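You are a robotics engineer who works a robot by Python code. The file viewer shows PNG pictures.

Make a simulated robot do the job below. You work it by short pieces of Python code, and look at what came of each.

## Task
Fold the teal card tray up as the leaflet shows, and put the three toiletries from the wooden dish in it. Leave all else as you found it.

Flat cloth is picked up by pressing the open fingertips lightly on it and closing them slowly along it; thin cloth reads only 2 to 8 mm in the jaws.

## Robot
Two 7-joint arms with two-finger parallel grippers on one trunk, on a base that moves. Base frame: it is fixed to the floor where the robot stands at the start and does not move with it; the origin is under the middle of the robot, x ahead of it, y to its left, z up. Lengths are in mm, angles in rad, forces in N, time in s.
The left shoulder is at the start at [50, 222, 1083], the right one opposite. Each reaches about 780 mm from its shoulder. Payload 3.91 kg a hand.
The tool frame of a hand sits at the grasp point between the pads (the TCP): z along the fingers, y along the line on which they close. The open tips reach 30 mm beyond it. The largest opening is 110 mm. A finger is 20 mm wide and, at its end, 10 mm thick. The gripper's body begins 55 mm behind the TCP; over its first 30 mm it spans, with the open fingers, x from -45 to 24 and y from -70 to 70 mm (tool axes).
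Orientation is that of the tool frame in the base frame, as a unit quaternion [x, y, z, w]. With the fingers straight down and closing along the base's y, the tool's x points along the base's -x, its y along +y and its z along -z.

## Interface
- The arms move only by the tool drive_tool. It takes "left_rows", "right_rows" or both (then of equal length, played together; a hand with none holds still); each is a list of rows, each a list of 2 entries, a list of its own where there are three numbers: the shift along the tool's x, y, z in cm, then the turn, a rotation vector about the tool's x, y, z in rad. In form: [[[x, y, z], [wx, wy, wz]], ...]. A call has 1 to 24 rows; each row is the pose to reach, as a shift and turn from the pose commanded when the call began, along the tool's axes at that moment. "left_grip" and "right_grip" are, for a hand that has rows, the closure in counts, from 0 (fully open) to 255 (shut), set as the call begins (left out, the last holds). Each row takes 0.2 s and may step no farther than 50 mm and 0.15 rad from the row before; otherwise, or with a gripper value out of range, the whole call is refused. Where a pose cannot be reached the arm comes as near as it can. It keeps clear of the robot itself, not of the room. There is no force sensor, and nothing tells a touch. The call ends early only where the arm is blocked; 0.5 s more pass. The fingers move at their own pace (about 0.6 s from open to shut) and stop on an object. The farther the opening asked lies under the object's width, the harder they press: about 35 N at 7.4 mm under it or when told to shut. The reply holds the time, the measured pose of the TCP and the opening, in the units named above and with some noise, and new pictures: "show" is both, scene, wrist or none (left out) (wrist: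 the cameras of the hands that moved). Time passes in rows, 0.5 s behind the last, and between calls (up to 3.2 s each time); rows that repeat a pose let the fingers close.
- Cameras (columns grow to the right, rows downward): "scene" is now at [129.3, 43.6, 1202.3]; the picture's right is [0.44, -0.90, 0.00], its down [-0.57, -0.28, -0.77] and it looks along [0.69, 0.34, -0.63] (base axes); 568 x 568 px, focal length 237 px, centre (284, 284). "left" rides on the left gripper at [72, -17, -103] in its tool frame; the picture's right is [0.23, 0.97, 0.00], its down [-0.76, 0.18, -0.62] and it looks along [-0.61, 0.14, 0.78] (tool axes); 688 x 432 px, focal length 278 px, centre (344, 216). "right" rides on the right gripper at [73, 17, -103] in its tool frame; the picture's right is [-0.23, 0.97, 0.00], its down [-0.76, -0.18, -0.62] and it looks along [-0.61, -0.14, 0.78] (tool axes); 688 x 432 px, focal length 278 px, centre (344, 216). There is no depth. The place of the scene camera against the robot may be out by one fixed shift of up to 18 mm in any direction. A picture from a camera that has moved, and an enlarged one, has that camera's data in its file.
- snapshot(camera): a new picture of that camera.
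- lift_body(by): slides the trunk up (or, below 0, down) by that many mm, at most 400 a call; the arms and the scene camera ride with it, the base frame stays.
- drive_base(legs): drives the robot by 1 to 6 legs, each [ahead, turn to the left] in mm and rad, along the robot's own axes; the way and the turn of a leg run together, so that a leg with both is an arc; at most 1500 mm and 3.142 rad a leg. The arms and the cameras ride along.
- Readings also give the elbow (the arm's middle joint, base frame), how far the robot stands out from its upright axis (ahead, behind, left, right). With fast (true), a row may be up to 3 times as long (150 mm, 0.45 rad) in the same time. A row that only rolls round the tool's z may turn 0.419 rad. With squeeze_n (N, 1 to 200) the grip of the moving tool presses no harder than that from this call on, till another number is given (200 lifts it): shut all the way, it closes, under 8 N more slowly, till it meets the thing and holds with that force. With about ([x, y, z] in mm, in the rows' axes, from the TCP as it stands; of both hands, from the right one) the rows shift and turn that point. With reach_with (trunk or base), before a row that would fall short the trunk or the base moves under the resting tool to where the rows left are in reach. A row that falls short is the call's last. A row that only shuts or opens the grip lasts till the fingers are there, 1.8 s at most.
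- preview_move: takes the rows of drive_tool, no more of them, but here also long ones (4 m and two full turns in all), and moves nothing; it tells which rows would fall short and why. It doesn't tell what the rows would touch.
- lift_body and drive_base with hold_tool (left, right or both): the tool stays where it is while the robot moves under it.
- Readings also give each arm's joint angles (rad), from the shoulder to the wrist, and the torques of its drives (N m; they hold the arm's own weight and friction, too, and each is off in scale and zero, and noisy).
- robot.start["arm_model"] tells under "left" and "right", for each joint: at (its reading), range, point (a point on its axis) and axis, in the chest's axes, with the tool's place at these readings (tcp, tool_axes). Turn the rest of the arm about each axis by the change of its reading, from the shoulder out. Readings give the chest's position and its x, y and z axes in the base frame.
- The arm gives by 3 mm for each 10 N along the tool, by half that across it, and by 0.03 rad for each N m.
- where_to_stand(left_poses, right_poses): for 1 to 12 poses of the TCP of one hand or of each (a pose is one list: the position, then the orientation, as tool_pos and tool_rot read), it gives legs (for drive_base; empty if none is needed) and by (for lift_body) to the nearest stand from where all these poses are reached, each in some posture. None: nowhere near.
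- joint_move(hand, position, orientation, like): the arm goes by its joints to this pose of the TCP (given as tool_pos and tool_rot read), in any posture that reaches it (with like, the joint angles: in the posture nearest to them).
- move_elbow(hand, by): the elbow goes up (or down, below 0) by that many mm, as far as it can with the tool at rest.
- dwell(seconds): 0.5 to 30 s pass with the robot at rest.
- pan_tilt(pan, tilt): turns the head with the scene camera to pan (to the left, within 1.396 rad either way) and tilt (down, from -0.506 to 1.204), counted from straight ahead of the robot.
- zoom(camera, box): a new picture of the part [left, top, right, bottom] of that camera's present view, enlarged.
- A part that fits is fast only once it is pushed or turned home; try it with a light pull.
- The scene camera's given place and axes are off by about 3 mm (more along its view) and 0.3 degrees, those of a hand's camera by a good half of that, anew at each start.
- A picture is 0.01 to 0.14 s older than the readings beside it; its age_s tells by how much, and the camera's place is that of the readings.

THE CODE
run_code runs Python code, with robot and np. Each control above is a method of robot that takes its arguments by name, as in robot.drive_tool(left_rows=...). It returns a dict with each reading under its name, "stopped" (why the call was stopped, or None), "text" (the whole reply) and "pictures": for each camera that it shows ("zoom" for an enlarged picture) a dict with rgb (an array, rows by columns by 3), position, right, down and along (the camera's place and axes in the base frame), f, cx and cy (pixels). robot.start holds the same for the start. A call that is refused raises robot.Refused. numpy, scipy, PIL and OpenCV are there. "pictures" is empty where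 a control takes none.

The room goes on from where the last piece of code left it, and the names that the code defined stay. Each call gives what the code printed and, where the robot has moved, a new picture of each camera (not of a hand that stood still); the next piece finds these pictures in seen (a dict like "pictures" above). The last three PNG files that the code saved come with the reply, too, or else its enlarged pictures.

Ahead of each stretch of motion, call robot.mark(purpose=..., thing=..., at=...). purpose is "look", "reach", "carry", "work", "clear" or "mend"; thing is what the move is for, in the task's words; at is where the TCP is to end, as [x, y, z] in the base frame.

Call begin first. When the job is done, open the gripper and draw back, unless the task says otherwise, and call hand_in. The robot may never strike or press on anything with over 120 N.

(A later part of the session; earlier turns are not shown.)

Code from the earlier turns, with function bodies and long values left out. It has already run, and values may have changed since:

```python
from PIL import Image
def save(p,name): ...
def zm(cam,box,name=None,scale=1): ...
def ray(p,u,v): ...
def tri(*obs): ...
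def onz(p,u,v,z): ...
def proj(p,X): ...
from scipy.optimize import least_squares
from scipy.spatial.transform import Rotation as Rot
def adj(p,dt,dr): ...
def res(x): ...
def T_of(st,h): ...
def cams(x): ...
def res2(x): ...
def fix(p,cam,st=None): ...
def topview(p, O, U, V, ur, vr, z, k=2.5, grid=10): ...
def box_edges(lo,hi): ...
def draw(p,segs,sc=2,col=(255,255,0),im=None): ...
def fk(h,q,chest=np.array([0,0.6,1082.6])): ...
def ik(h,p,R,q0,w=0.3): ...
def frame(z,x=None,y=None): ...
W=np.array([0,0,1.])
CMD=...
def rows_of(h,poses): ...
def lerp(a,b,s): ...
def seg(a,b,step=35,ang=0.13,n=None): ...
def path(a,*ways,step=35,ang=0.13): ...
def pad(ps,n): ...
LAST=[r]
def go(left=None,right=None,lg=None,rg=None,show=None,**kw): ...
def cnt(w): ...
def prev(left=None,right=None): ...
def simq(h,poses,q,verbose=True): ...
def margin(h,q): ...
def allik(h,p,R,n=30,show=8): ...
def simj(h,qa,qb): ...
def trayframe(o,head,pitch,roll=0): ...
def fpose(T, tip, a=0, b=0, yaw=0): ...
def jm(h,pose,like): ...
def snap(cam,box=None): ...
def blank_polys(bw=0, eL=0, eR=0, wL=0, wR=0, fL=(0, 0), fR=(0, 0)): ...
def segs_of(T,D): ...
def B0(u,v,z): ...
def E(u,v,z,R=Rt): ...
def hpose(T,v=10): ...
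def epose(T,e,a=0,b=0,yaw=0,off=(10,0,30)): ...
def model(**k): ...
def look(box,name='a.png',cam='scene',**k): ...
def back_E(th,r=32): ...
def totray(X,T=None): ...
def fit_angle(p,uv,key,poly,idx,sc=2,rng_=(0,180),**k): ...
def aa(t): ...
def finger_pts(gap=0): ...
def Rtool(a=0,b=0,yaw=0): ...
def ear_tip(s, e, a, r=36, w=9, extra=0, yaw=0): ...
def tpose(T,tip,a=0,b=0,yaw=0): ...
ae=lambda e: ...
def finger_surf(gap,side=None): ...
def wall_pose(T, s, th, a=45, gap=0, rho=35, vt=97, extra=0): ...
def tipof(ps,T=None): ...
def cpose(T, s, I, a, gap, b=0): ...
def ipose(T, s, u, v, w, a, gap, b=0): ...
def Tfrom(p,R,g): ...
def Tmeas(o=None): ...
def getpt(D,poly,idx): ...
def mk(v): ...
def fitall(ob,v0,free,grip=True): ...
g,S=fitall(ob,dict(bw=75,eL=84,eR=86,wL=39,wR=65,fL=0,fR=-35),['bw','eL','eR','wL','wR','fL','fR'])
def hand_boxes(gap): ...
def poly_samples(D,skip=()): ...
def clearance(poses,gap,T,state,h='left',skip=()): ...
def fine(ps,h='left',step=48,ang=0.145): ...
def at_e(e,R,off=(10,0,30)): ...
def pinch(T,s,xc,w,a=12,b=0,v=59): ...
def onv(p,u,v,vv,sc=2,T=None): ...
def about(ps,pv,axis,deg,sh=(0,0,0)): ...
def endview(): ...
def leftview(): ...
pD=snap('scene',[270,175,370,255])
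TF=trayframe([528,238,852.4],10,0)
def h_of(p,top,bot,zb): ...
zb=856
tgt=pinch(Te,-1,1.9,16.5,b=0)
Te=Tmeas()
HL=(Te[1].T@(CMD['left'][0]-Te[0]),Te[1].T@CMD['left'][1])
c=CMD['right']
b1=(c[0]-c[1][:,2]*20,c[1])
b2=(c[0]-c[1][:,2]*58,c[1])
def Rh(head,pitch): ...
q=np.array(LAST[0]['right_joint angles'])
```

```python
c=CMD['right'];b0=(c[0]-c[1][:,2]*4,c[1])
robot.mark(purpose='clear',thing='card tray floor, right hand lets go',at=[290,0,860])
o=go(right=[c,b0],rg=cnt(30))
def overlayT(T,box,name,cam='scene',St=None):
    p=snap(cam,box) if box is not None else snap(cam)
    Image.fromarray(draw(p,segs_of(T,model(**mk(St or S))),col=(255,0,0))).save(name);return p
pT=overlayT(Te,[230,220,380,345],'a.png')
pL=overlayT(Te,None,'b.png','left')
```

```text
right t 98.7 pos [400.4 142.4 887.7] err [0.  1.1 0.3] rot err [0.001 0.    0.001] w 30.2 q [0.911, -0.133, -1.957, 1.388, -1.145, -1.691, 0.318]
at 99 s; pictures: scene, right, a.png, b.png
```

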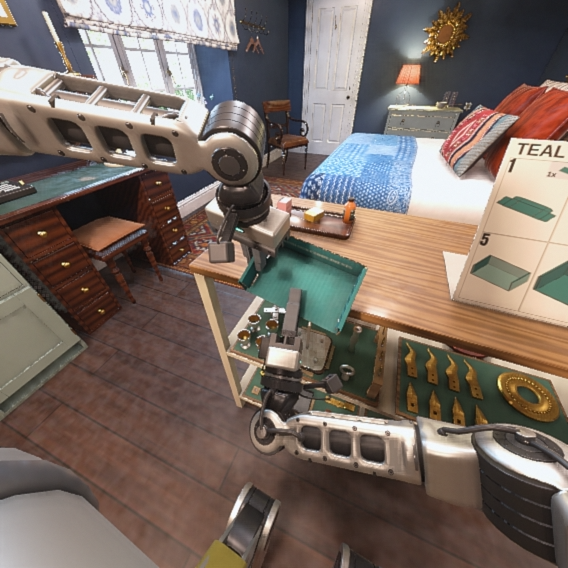

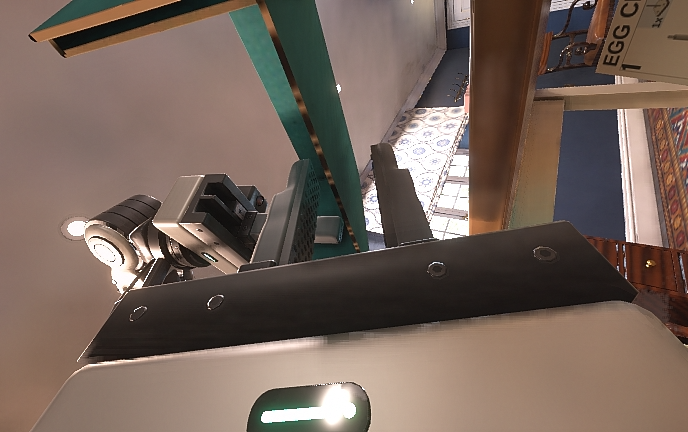

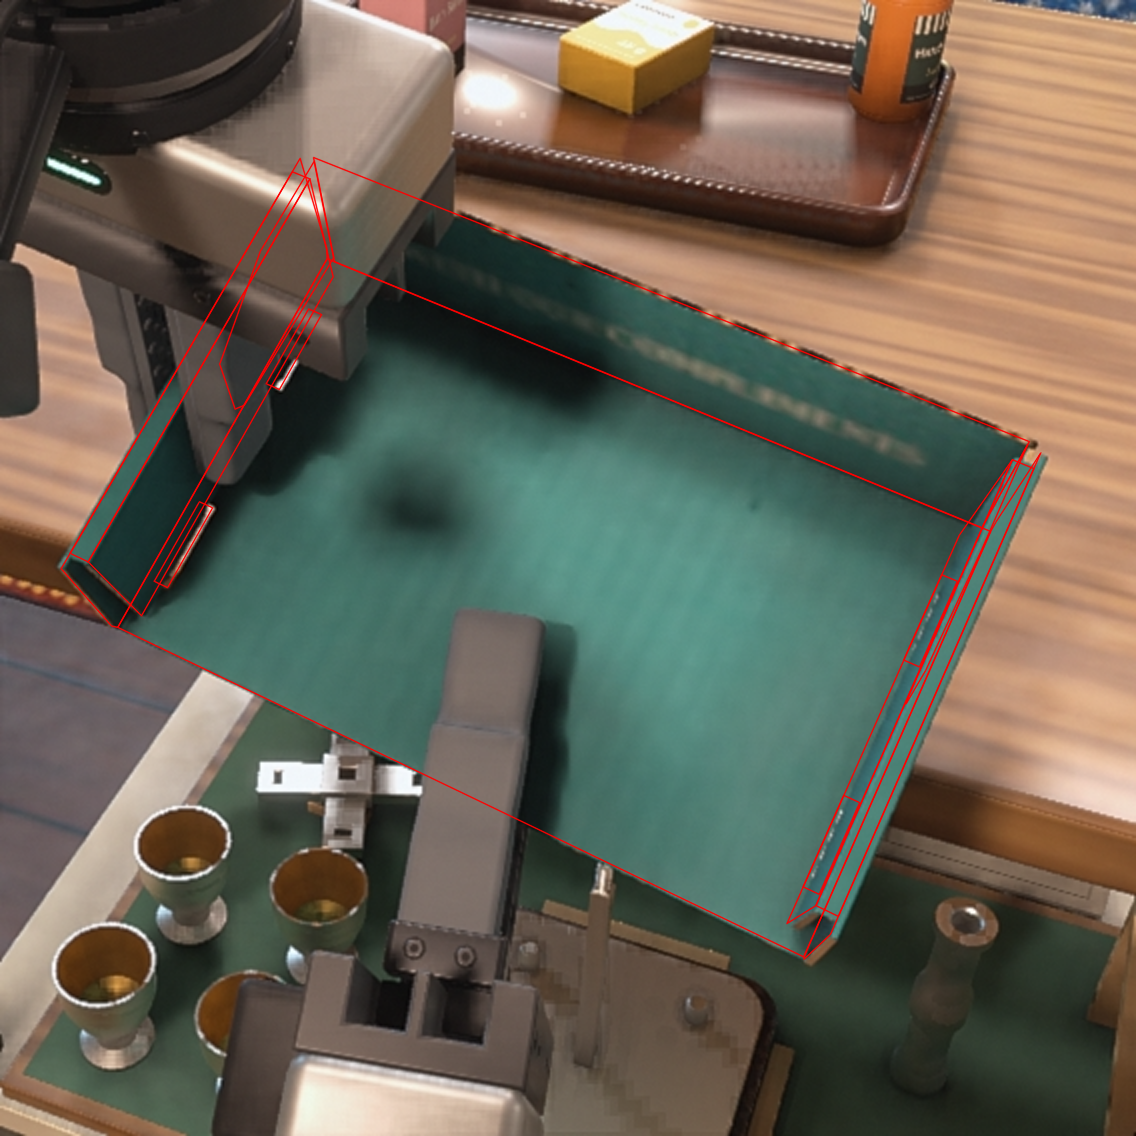

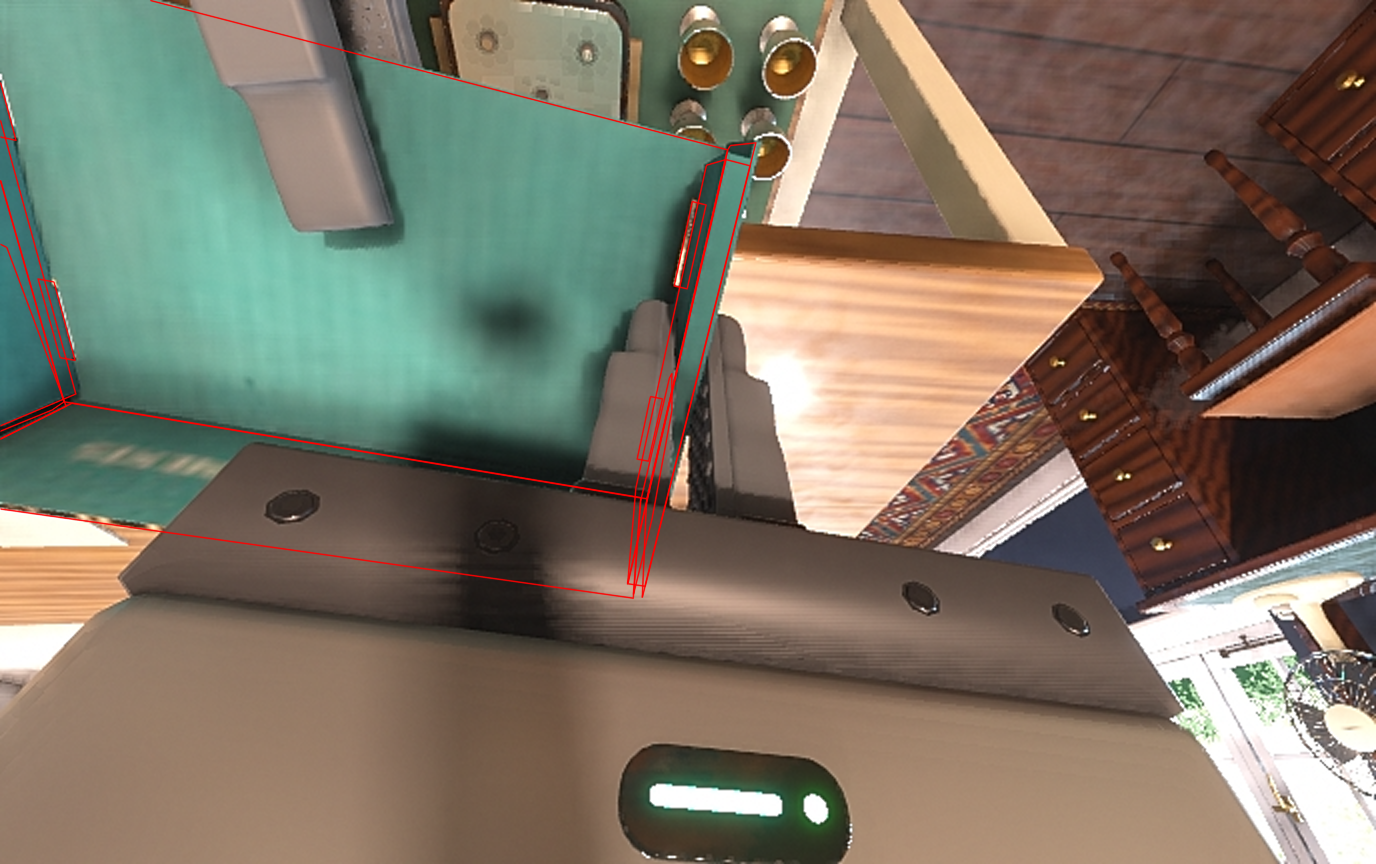

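```python
def handof(T): return (T[0]+T[1]@HL[0],T[1]@HL[1])
TF=trayframe([524,238,853.0],10,0)
T1=trayframe([500,222,880],8,2)
T2=trayframe([522,237,862],10,0)
Ts=[Te,Te]+[lerp(Te,T1,f) for f in (0.08,0.25,0.47,0.7,0.88,1)]+[lerp(T1,T2,0.6),T2,lerp(T2,TF,0.65),TF]
cs=np.array([[-91,0,-1.5],[91,0,-1.5],[91,112,-1.5],[-91,112,-1.5]])
print([round((T[0]+cs@T[1].T)[:,2].min(),1) for T in Ts])
L=[handof(T) for T in Ts]
c=CMD['right'];b1=(c[0]-c[1][:,2]*22,c[1]);b2=(c[0]-c[1][:,2]*56,c[1]);end=(np.array([295,0,860.]),Rh(30,30))
Rr=[b1,b2]+[lerp(b2,end,f) for f in (0.27,0.55,0.8,0.95,1)]
for ps,h in((L,'left'),(Rr,'right')):
    a=CMD[h];st=[]
    for b in ps: st.append((round(np.linalg.norm(b[0]-a[0])),round(Rot.from_matrix(b[1]@a[1].T).magnitude(),2)));a=b
    print(st)
prev(left=L,right=Rr)
```

```text
[np.float64(869.3), np.float64(869.3), np.float64(870.2), np.float64(872.1), np.float64(874.4), np.float64(876.4), np.float64(877.7), np.float64(878.5), np.float64(867.7), np.float64(860.5), np.float64(854.6), np.float64(851.5)]
[(0, 0.0), (0, 0.0), (13, 0.04), (27, 0.09), (35, 0.12), (36, 0.12), (28, 0.09), (18, 0.06), (20, 0.03), (13, 0.02), (6, 0.0), (3, 0.0)]
[(22, 0.0), (34, 0.0), (38, 0.08), (40, 0.08), (36, 0.07), (21, 0.04), (7, 0.01)]
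every row is in reach
at 99 s; pictures: scene
```

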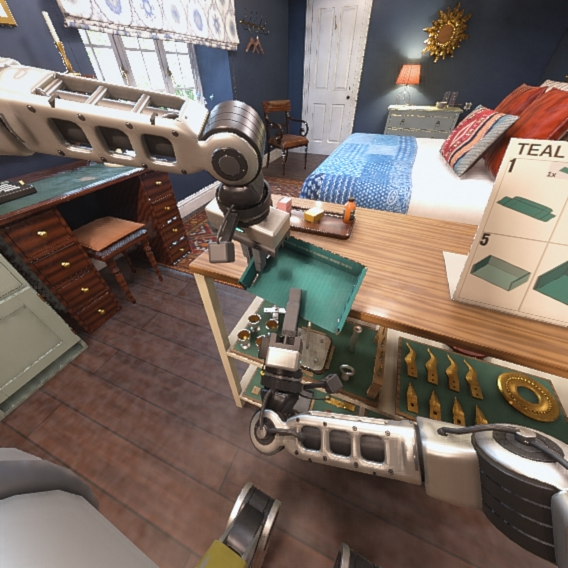

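```python
robot.mark(purpose='carry',thing='card tray',at=L[-1][0].round(1).tolist())
o=go(left=L,right=Rr)
def Tleft(o=None):
    p,R=T_of(o or LAST[0],'left');Rt=R@HL[1].T;return (p-Rt@HL[0],Rt)
T=Tleft();print(T,(T[0]+cs@T[1].T).round(1))
pT=overlayT(T,[225,200,345,320],'a.png')
pL=overlayT(T,None,'b.png','left')
Image.fromarray(np.clip(pT['rgb']*1.2,0,255).astype('u1')).resize((1136,1136),Image.LANCZOS).save('c.png')
```

```text
left t 101.4 pos [563.9 334.3 899.5] err [ 0.6  0.  -1.3] rot err [ 0.    -0.    -0.001] w 6.5 q [1.71, 0.527, -1.974, 0.691, 1.967, -1.656, 0.291]
right t 101.4 pos [293.1  -1.1 860.9] err [-1.9 -1.1  0.9] rot err [-0.003 -0.002 -0.006] w 30.2 q [0.775, 0.443, -2.103, 1.951, -1.62, -1.607, 0.372]
(array([524.49141713, 238.09037939, 851.64078425]), array([[ 1.72259575e-01,  9.85051544e-01, -3.06923416e-04],
       [-9.85051591e-01,  1.72259551e-01, -1.04412604e-04],
       [-4.99813070e-05,  3.20321470e-04,  9.99999947e-01]])) [[508.8 327.7 850.1]
 [540.2 148.5 850.1]
 [650.5 167.7 850.2]
 [619.1 347.  850.2]]
at 101 s; pictures: scene, right, left, a.png, b.png, c.png
```

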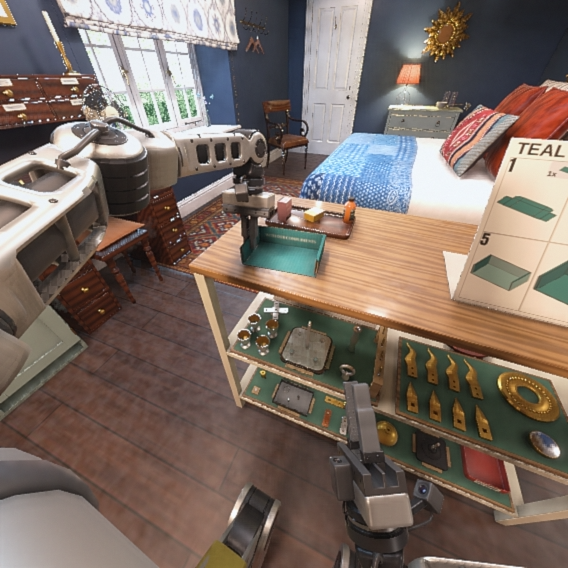

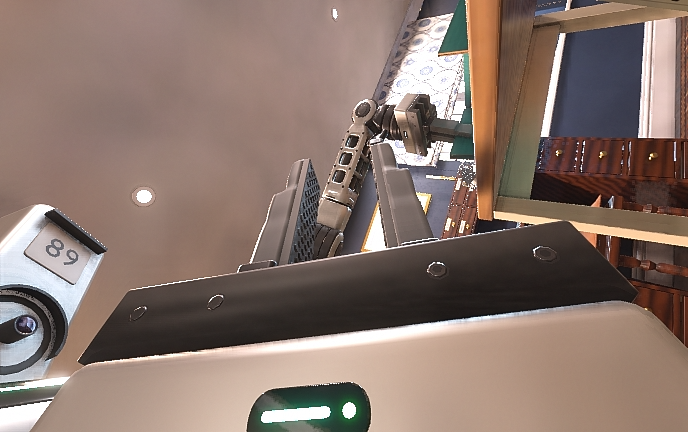

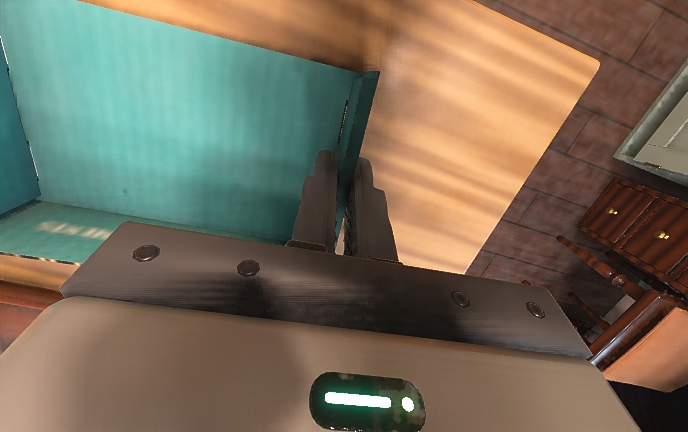

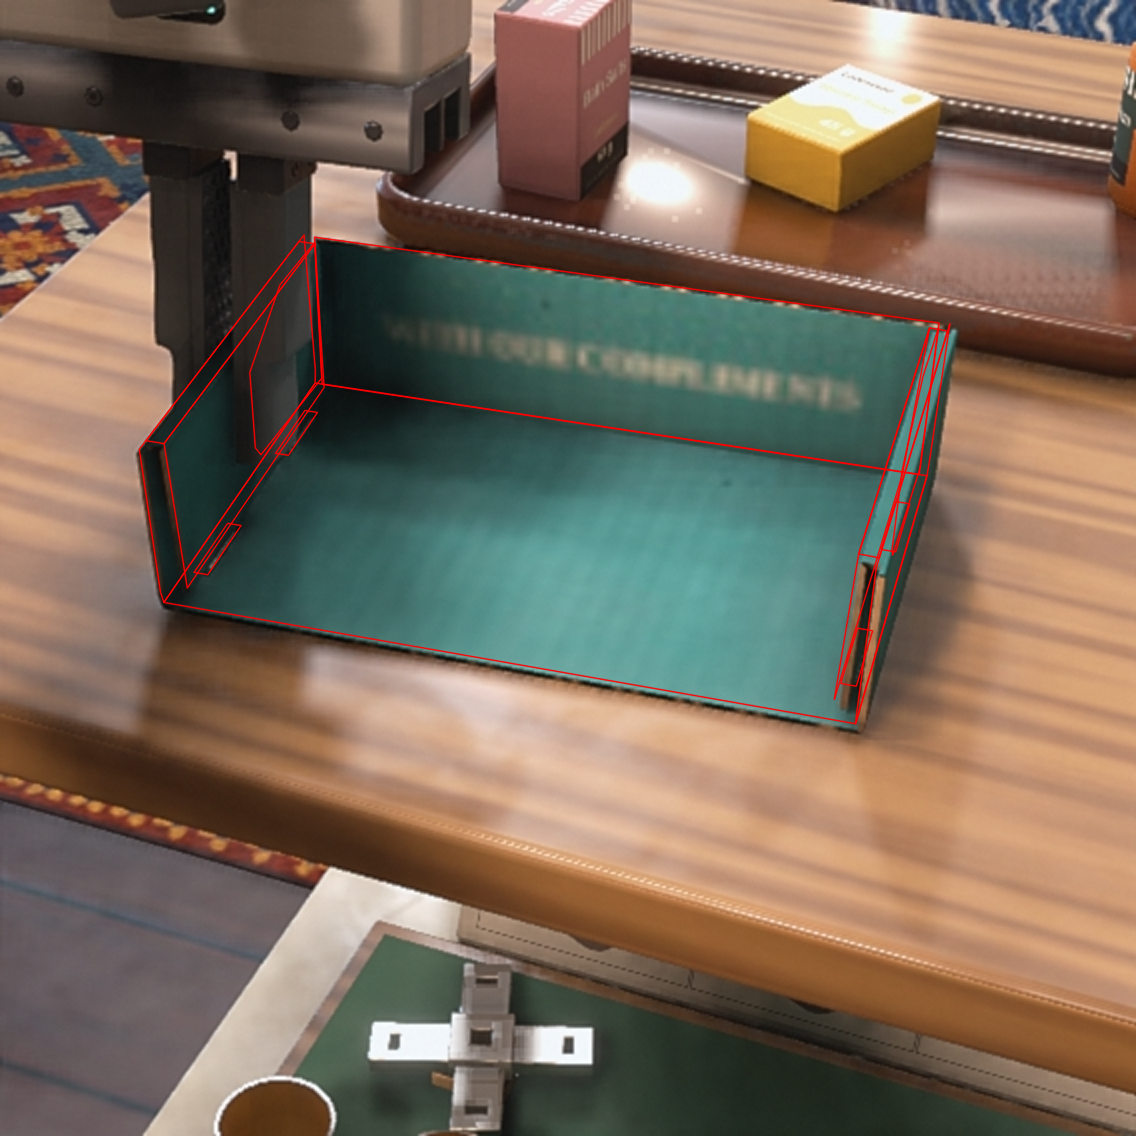

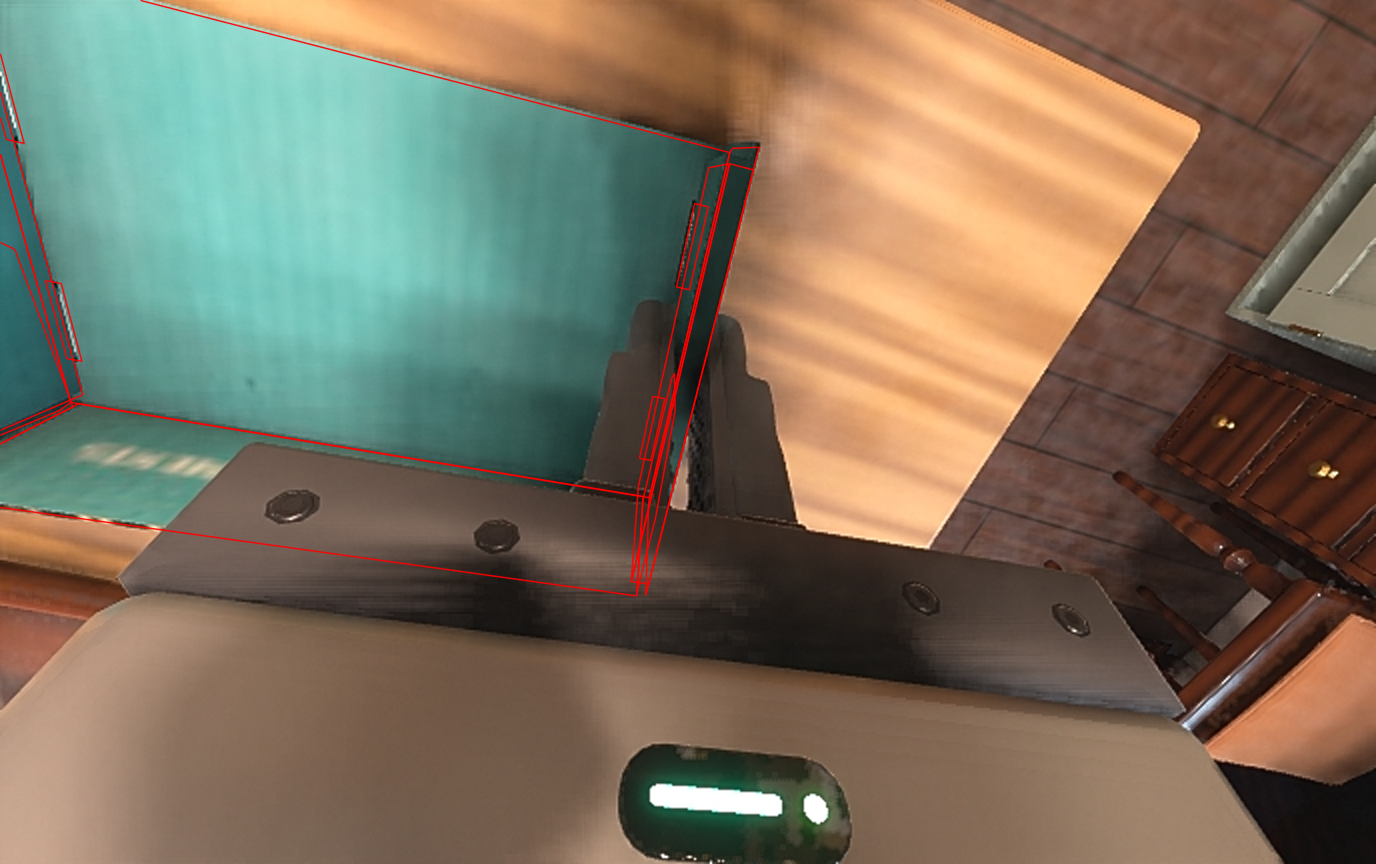

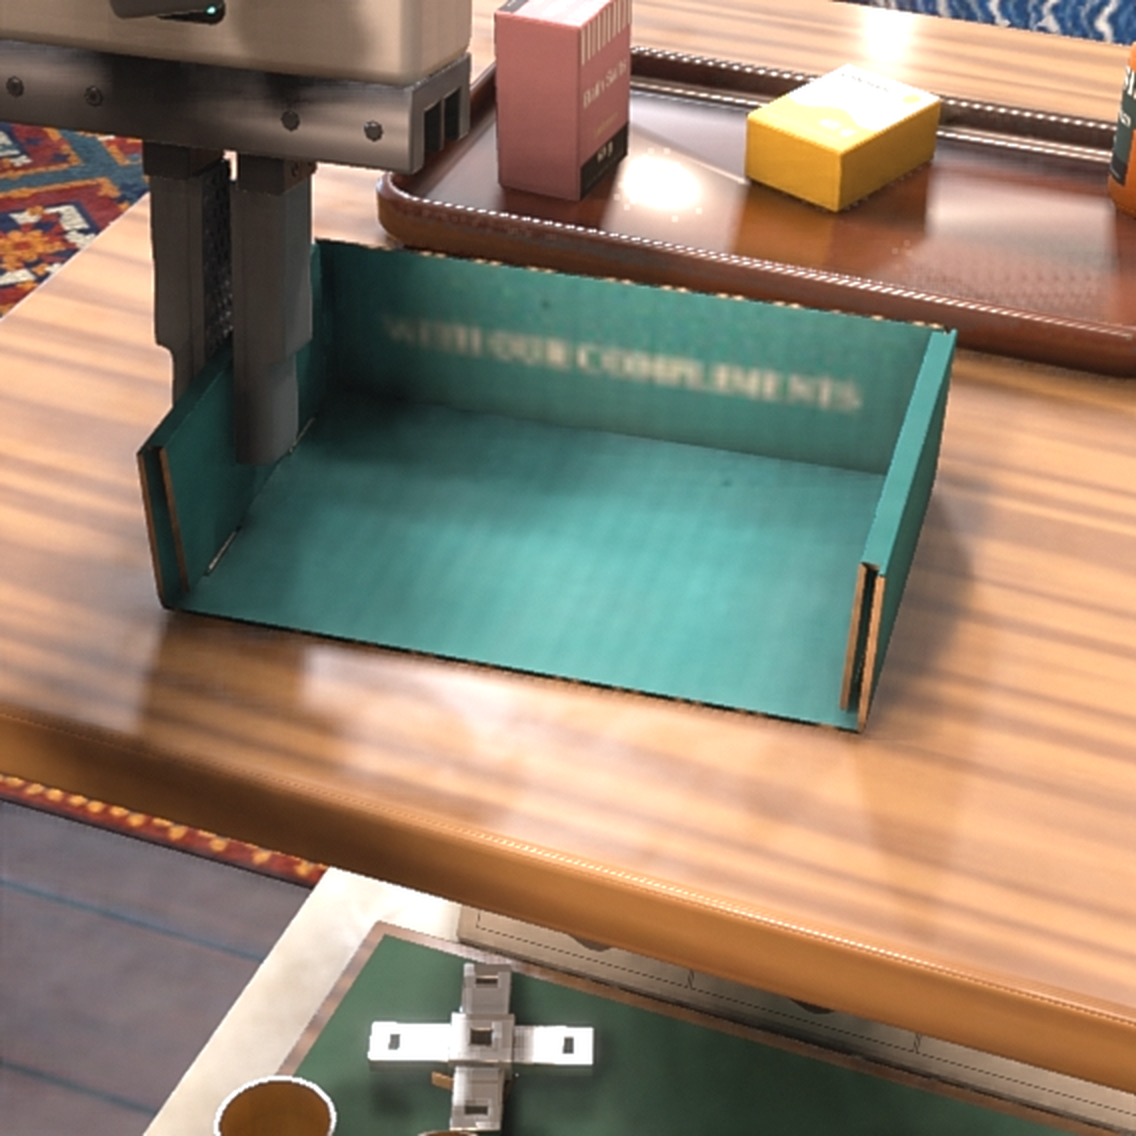

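```python
pA=snap('scene',[270,190,330,230]);Image.fromarray(np.clip(pA['rgb']*1.2,0,255).astype('u1')).resize((1136,1136),Image.LANCZOS).save('a.png')
pB=snap('scene',[328,190,372,234]);Image.fromarray(np.clip(pB['rgb']*1.2,0,255).astype('u1')).resize((1136,1136),Image.LANCZOS).save('b.png')
pC=snap('right',[400,0,560,170]);Image.fromarray(np.clip(pC['rgb']*1.3,0,255).astype('u1')).resize((1376,864),Image.LANCZOS).save('c.png');print(pC['position'])
print(LAST[0]['text'])
```

```text
[ 256.69836907 -100.7413523   793.0944259 ]
t: 101.4
left_tool_pos: [563.9, 334.3, 899.5]
left_tool_rot: [-0.086, 0.991, -0.009, -0.104]
left_gripper_width: 6.5
left_joint angles: [1.71, 0.527, -1.974, 0.691, 1.967, -1.656, 0.291]
left_joint torques: [14.38, -0.34, 2.78, -1.51, 0.0, -0.02, -0.03]
left_elbow: [315.9, 355.3, 1113.9]
right_tool_pos: [293.1, -1.1, 860.9]
right_tool_rot: [-0.433, 0.25, -0.436, 0.748]
right_gripper_width: 30.2
right_joint angles: [0.775, 0.443, -2.103, 1.951, -1.62, -1.607, 0.372]
right_joint torques: [6.99, -0.7, 2.71, 4.17, -0.64, -0.28, -0.15]
right_elbow: [235.7, -331.7, 877.2]
left joints allow a turn about the tool's z of: [3.316, -2.793]
right joints allow a turn about the tool's z of: [2.618, -3.316]
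trunk travel left (down, up): [-325.0, 157.0]
robot x, y, heading: [1.2, 1.6, 0.0]
stands out: [646.0, 293.0, 423.0, 402.0]
chest position: [0.9, 0.1, 1083.3]
chest axes: [[1.0, 0.0, -0.0002], [0.0, 1.0, 0.0001], [0.0002, -0.0001, 1.0]]
head pan, tilt: [0.449, 0.723]
at 101 s; pictures: a.png, b.png, c.png
```

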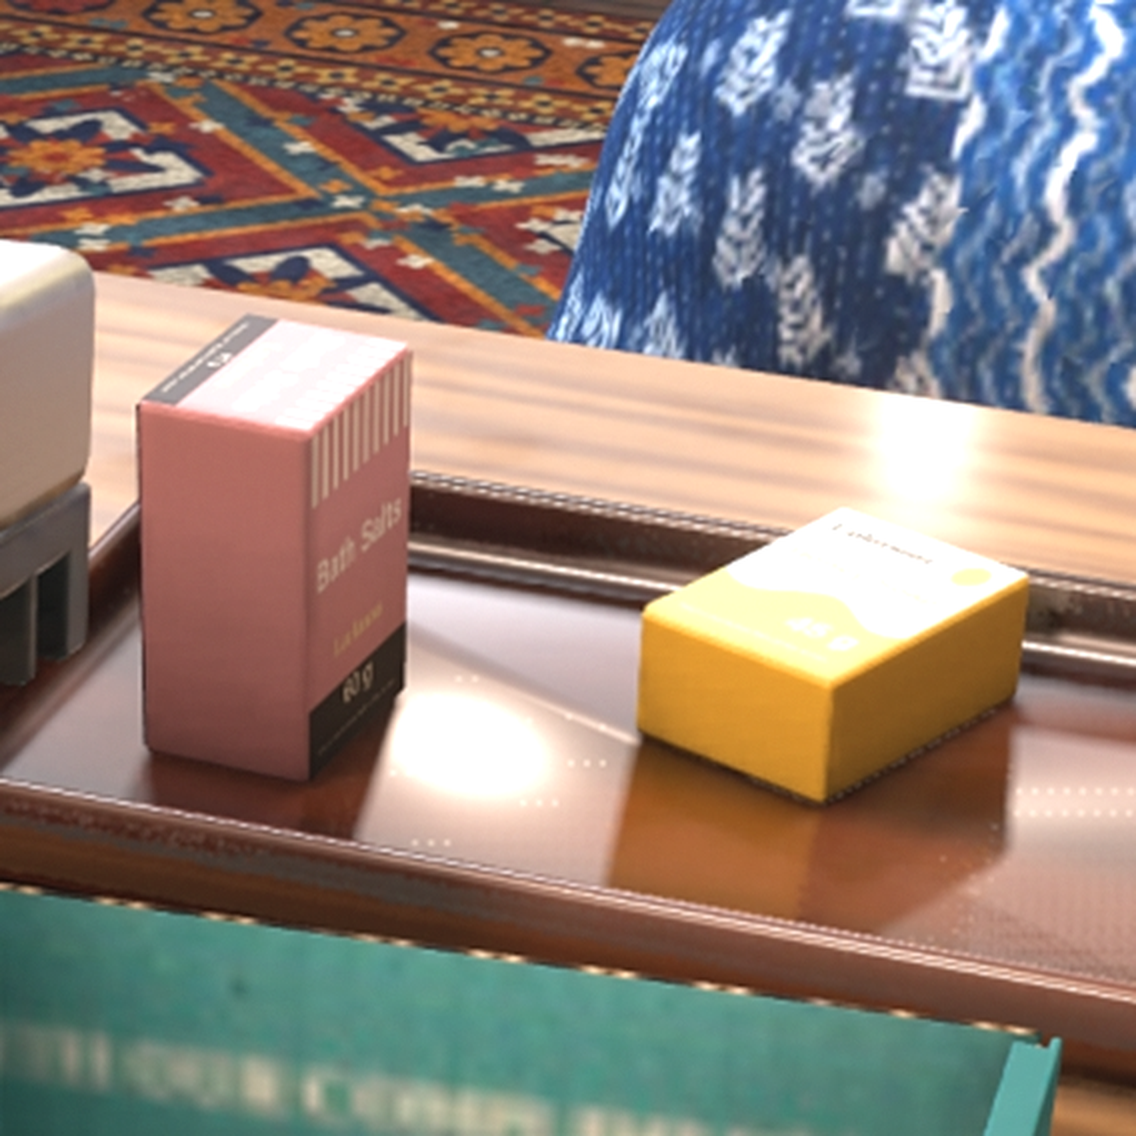

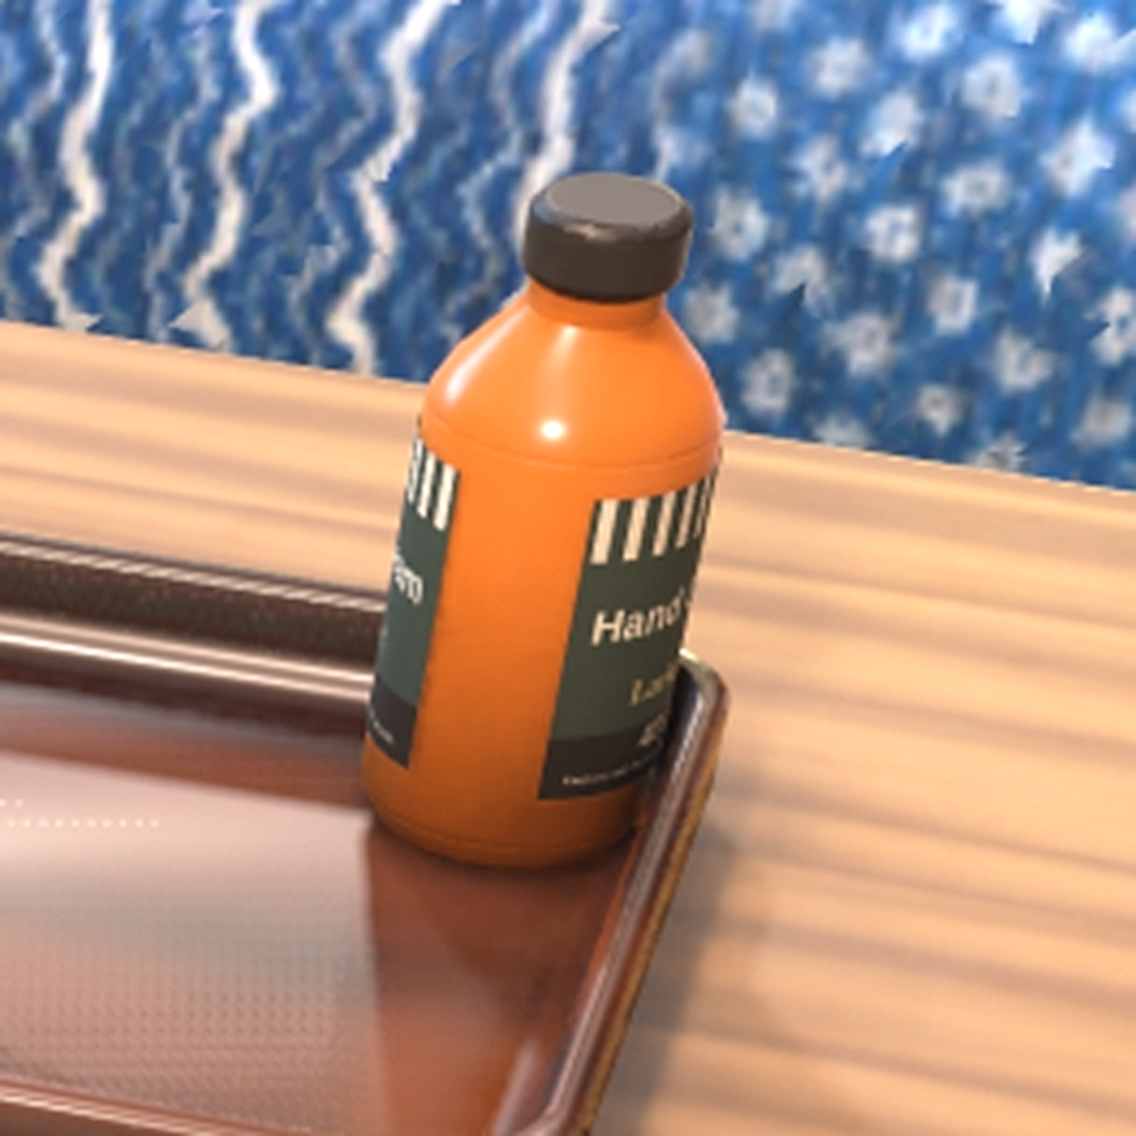

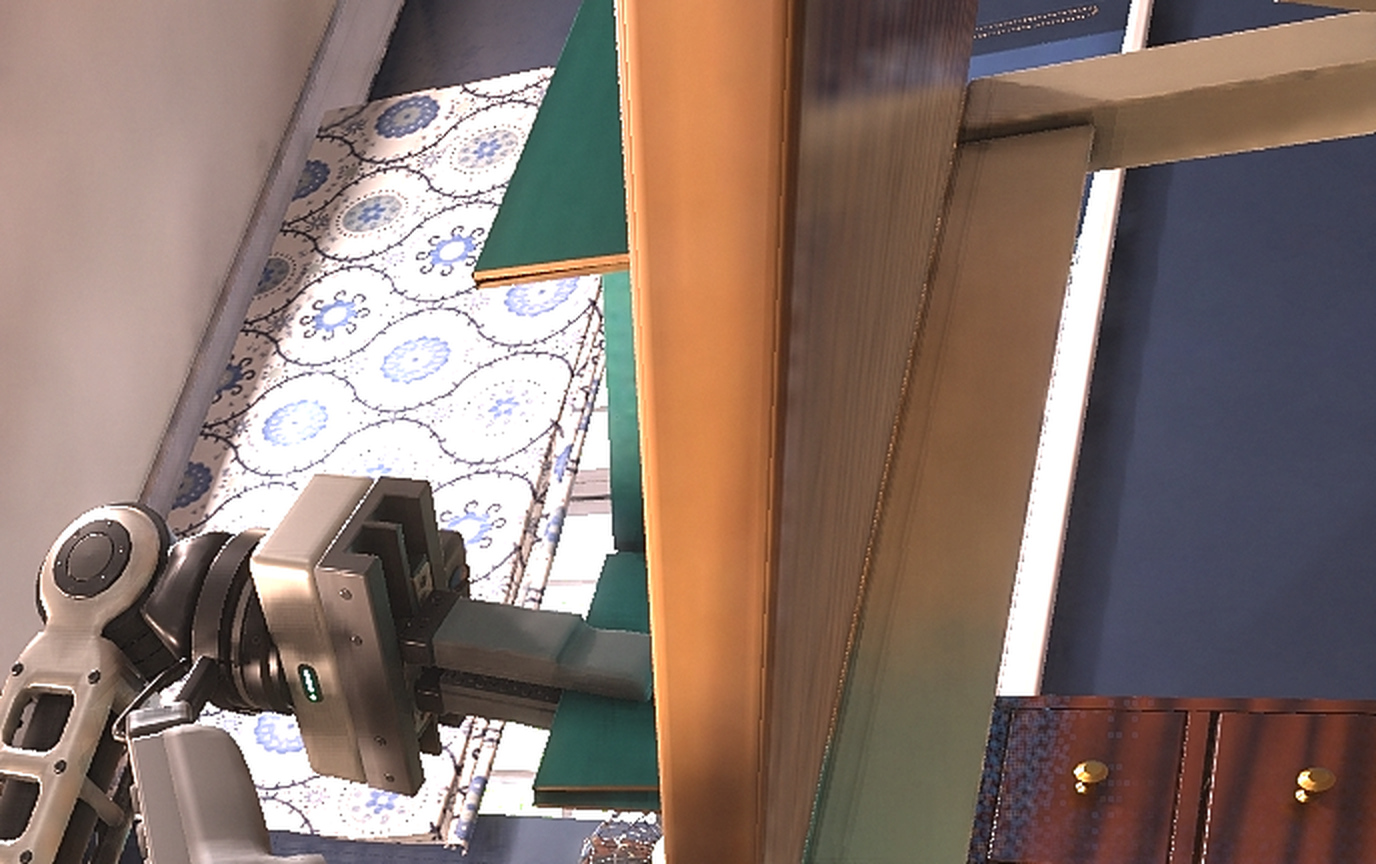

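```python
def boxpt(b,sx,sy,sz):
    x,y,z,h,l,w,t=b;c,s=np.cos(h),np.sin(h)
    return np.array([x+sx*l/2*c-sy*w/2*s,y+sx*l/2*s+sy*w/2*c,z+sz*t])
def fitbox(obs,b0,zb=None):
    def f(b):
        r=[(proj(p,boxpt(b,*k))-np.array(uv)/sc)/p['f']*np.linalg.norm(b[:3]-p['position']) for p,sc,k,uv in obs]
        return np.concatenate(r+[[(b[2]-(zb or 856))*(10 if zb else 0.01)]])
    s=least_squares(f,np.array(b0,float));print(s.x.round(2),'head',np.degrees(s.x[3]).round(1),np.linalg.norm(s.fun[:-1].reshape(-1,2),axis=1).round(1));return s.x
obP=[(pA,2,(-1,1,1),(137,403)),(pA,2,(-1,-1,1),(309,433)),(pA,2,(1,-1,1),(413,345)),(pA,2,(1,1,1),(250,313)),(pA,2,(-1,1,0),(145,749)),(pA,2,(-1,-1,0),(309,783)),(pA,2,(1,-1,0),(405,688))]
obS=[(pA,2,(-1,1,1),(642,608)),(pA,2,(-1,-1,1),(832,684)),(pA,2,(1,-1,1),(1031,576)),(pA,2,(1,1,1),(841,505)),(pA,2,(-1,1,0),(637,732)),(pA,2,(-1,-1,0),(825,804)),(pA,2,(1,-1,0),(1015,696))]
BP=fitbox(obP,[765,335,856,0,38,28,58],856);BS=fitbox(obS,[805,253,856,-0.3,52,38,20],856)
zb=856
nb=onz(pB,500/2,868/2,zb);d=nb[:2]-pB['position'][:2];d/=np.linalg.norm(d)
o1,d1=ray(pB,395/2,600/2);o2,d2=ray(pB,693/2,620/2)
dist=np.linalg.norm(nb-pB['position'])
dia=np.arccos(d1@d2/np.linalg.norm(d1)/np.linalg.norm(d2))*dist;print('dia',dia)
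cb=nb[:2]+d*(dia/2-2)
def zat(p,u,v,xy):
    o,dd=ray(p,u,v);t=((xy-o[:2])@dd[:2])/(dd[:2]@dd[:2]);return (o+t*dd).round(1)
print(cb,zat(pB,612/2,200/2,cb),zat(pB,572/2,415/2,cb))
def Rg(head,lean):
    h=np.radians(head);l=np.radians(lean);f=np.array([np.cos(h),np.sin(h),0])
    return frame(f*np.sin(l)-W*np.cos(l),y=np.cross(W,f))
print(Rg(0,0).round(2))
def PQ(p,R): return list(map(float,p))+Rot.from_matrix(R).as_quat().tolist()
for lean in (20,30,45):
    P=[PQ([BP[0],BP[1],905],Rg(0,lean)),PQ([BS[0],BS[1],890],Rg(-18,min(lean,30))),PQ([cb[0],cb[1],910],Rg(-5,lean)),PQ([cb[0]-10,cb[1],970],Rg(-5,lean)),PQ([580,290,900],Rg(10,lean)),PQ([590,205,910],Rg(5,lean))]
    r=robot.where_to_stand(left_poses=P);print(lean,r['text'])
```

```text
[765.37 335.23 856.    -0.    39.    29.47  58.52] head -0.1 [0.4 0.3 0.1 0.4 0.2 0.4 0.3]
[ 8.0637e+02  2.5306e+02  8.5600e+02 -3.0000e-01  5.3150e+01  3.9040e+01
  2.1310e+01] head -17.0 [0.2 0.5 0.2 0.4 0.3 0.4 0.2]
dia 33.734782107276594
[827.66199706 149.36275432] [827.4 151.1 929.6] [827.4 151.  904.8]
[[-1.  0.  0.]
 [ 0.  1.  0.]
 [ 0.  0. -1.]]
20 legs: [[150.0, 0.0], [0.0, -0.524]]
by: 0.0
30 legs: [[150.0, 0.0], [0.0, -0.262]]
by: 0.0
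45 legs: [[150.0, 0.0], [0.0, -0.262]]
by: 100.0
at 101 s; pictures: scene
```

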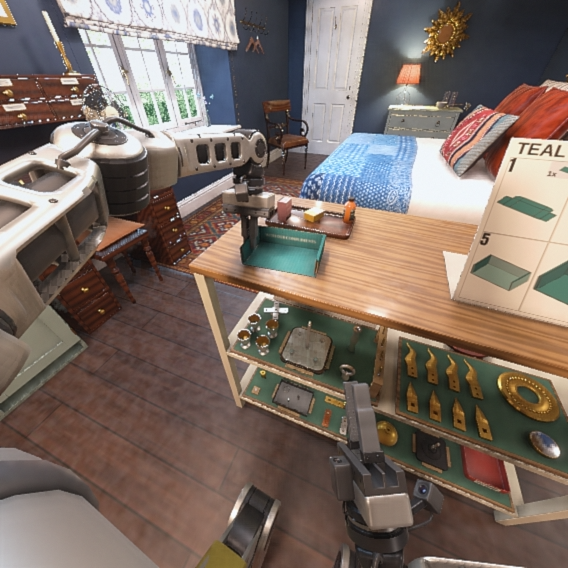

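```python
def arc(d,th): return (1.2+d*np.sin(th)/th,1.6+d*(1-np.cos(th))/th,th)
def tob(ps,B):
    Q=Rot.from_euler('z',B[2]).as_matrix();return (Q.T@(ps[0]-np.array([B[0]-1.2,B[1]-1.6,0])),Q.T@ps[1])
TT=trayframe([524,238,852.4],10,0)
def tp(u,v,w): return TT[0]+TT[1]@np.array([u,v,w],float)
q0=np.array(LAST[0]['left_joint angles'])
for d,th in ((100,-0.35),(120,-0.35),(135,-0.35),(120,-0.45)):
    B=arc(d,th);print(d,th,np.round(B,2))
    for lean in (20,30):
        P=[(np.array([BP[0],BP[1],910]),Rg(0,lean)),(tp(-45,65,54),Rg(10,lean)),(np.array([BS[0],BS[1],888]),Rg(-17,lean)),(np.array([BS[0]-10,BS[1],950]),Rg(-17,lean)),(tp(0,55,32),Rg(10,lean)),(np.array([cb[0],cb[1],905]),Rg(-5,lean)),(np.array([cb[0]-10,cb[1],965]),Rg(-5,lean)),(tp(45,65,50),Rg(10,lean))]
        q=q0.copy();out=[]
        for ps in P:
            q,e=ik('left',*tob(ps,B),q);out.append((round(float(e)),round(float(q[3]),2),round(float(margin('left',q)),2)))
        print('  ',lean,out)
```

```text
100 -0.35 [ 99.17 -15.72  -0.35]
   20 [(0, 1.21, 0.8), (0, 2.15, 0.36), (0, 1.01, 0.8), (0, 1.07, 0.66), (0, 2.21, 0.31), (0, 0.93, 0.72), (0, 0.98, 0.61), (0, 2.16, 0.35)]
   30 [(0, 1.38, 0.81), (0, 2.27, 0.25), (0, 1.2, 1.01), (0, 1.26, 0.85), (0, 2.32, 0.2), (0, 1.16, 0.87), (0, 1.21, 0.74), (0, 2.28, 0.24)]
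120 -0.35 [118.76 -19.19  -0.35]
   20 [(0, 1.32, 0.79), (0, 2.22, 0.3), (0, 1.15, 0.81), (0, 1.2, 0.66), (0, 2.28, 0.24), (0, 1.08, 0.71), (0, 1.13, 0.6), (0, 2.24, 0.28)]
   30 [(0, 1.48, 0.82), (0, 2.33, 0.18), (0, 1.32, 1.02), (0, 1.37, 0.85), (0, 2.39, 0.13), (0, 1.29, 0.86), (0, 1.34, 0.72), (0, 2.35, 0.16)]
135 -0.35 [133.46 -21.78  -0.35]
   20 [(0, 1.39, 0.77), (0, 2.27, 0.25), (0, 1.24, 0.81), (0, 1.29, 0.65), (0, 2.33, 0.18), (0, 1.19, 0.71), (0, 1.23, 0.59), (0, 2.29, 0.22)]
   30 [(0, 1.55, 0.82), (0, 2.38, 0.14), (0, 1.4, 1.02), (0, 1.45, 0.84), (0, 2.44, 0.08), (0, 1.38, 0.85), (0, 1.42, 0.71), (0, 2.41, 0.11)]
120 -0.45 [117.19 -24.95  -0.45]
   20 [(0, 1.37, 0.76), (0, 2.25, 0.27), (0, 1.23, 0.82), (0, 1.28, 0.64), (0, 2.32, 0.19), (0, 1.21, 0.72), (0, 1.25, 0.58), (0, 2.3, 0.22)]
   30 [(0, 1.52, 0.83), (0, 2.36, 0.16), (0, 1.39, 1.0), (0, 1.44, 0.85), (0, 2.43, 0.09), (0, 1.39, 0.87), (0, 1.44, 0.72), (0, 2.41, 0.11)]
at 101 s; pictures: none, as the robot has not moved
```

```python
c=CMD['left']
u1=(c[0]+W*12,c[1]);u2=(c[0]+W*42,c[1]);end=(np.array([568,366,988.]),Rg(10,22))
L=[c,u1,u2]+[lerp(u2,end,f) for f in (0.2,0.43,0.66,0.87,1)]
robot.mark(purpose='clear',thing='card tray',at=end[0].tolist())
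o=go(left=L,lg=cnt(58),squeeze_n=200)
pT=overlayT(TT,[230,205,340,315],'a.png')
Image.fromarray(np.clip(pT['rgb']*1.2,0,255).astype('u1')).resize((1136,1136),Image.LANCZOS).save('b.png')
pL0=overlayT(TT,None,'c.png','left')
```

```text
left t 104.0 pos [566.9 364.2 989. ] err [-1.1 -1.8  1. ] rot err [ 0.005  0.001 -0.   ] w 58.2 q [2.059, 0.927, -2.047, 1.408, 1.641, -1.229, 0.623]
at 104 s; pictures: scene, left, a.png, b.png, c.png
```

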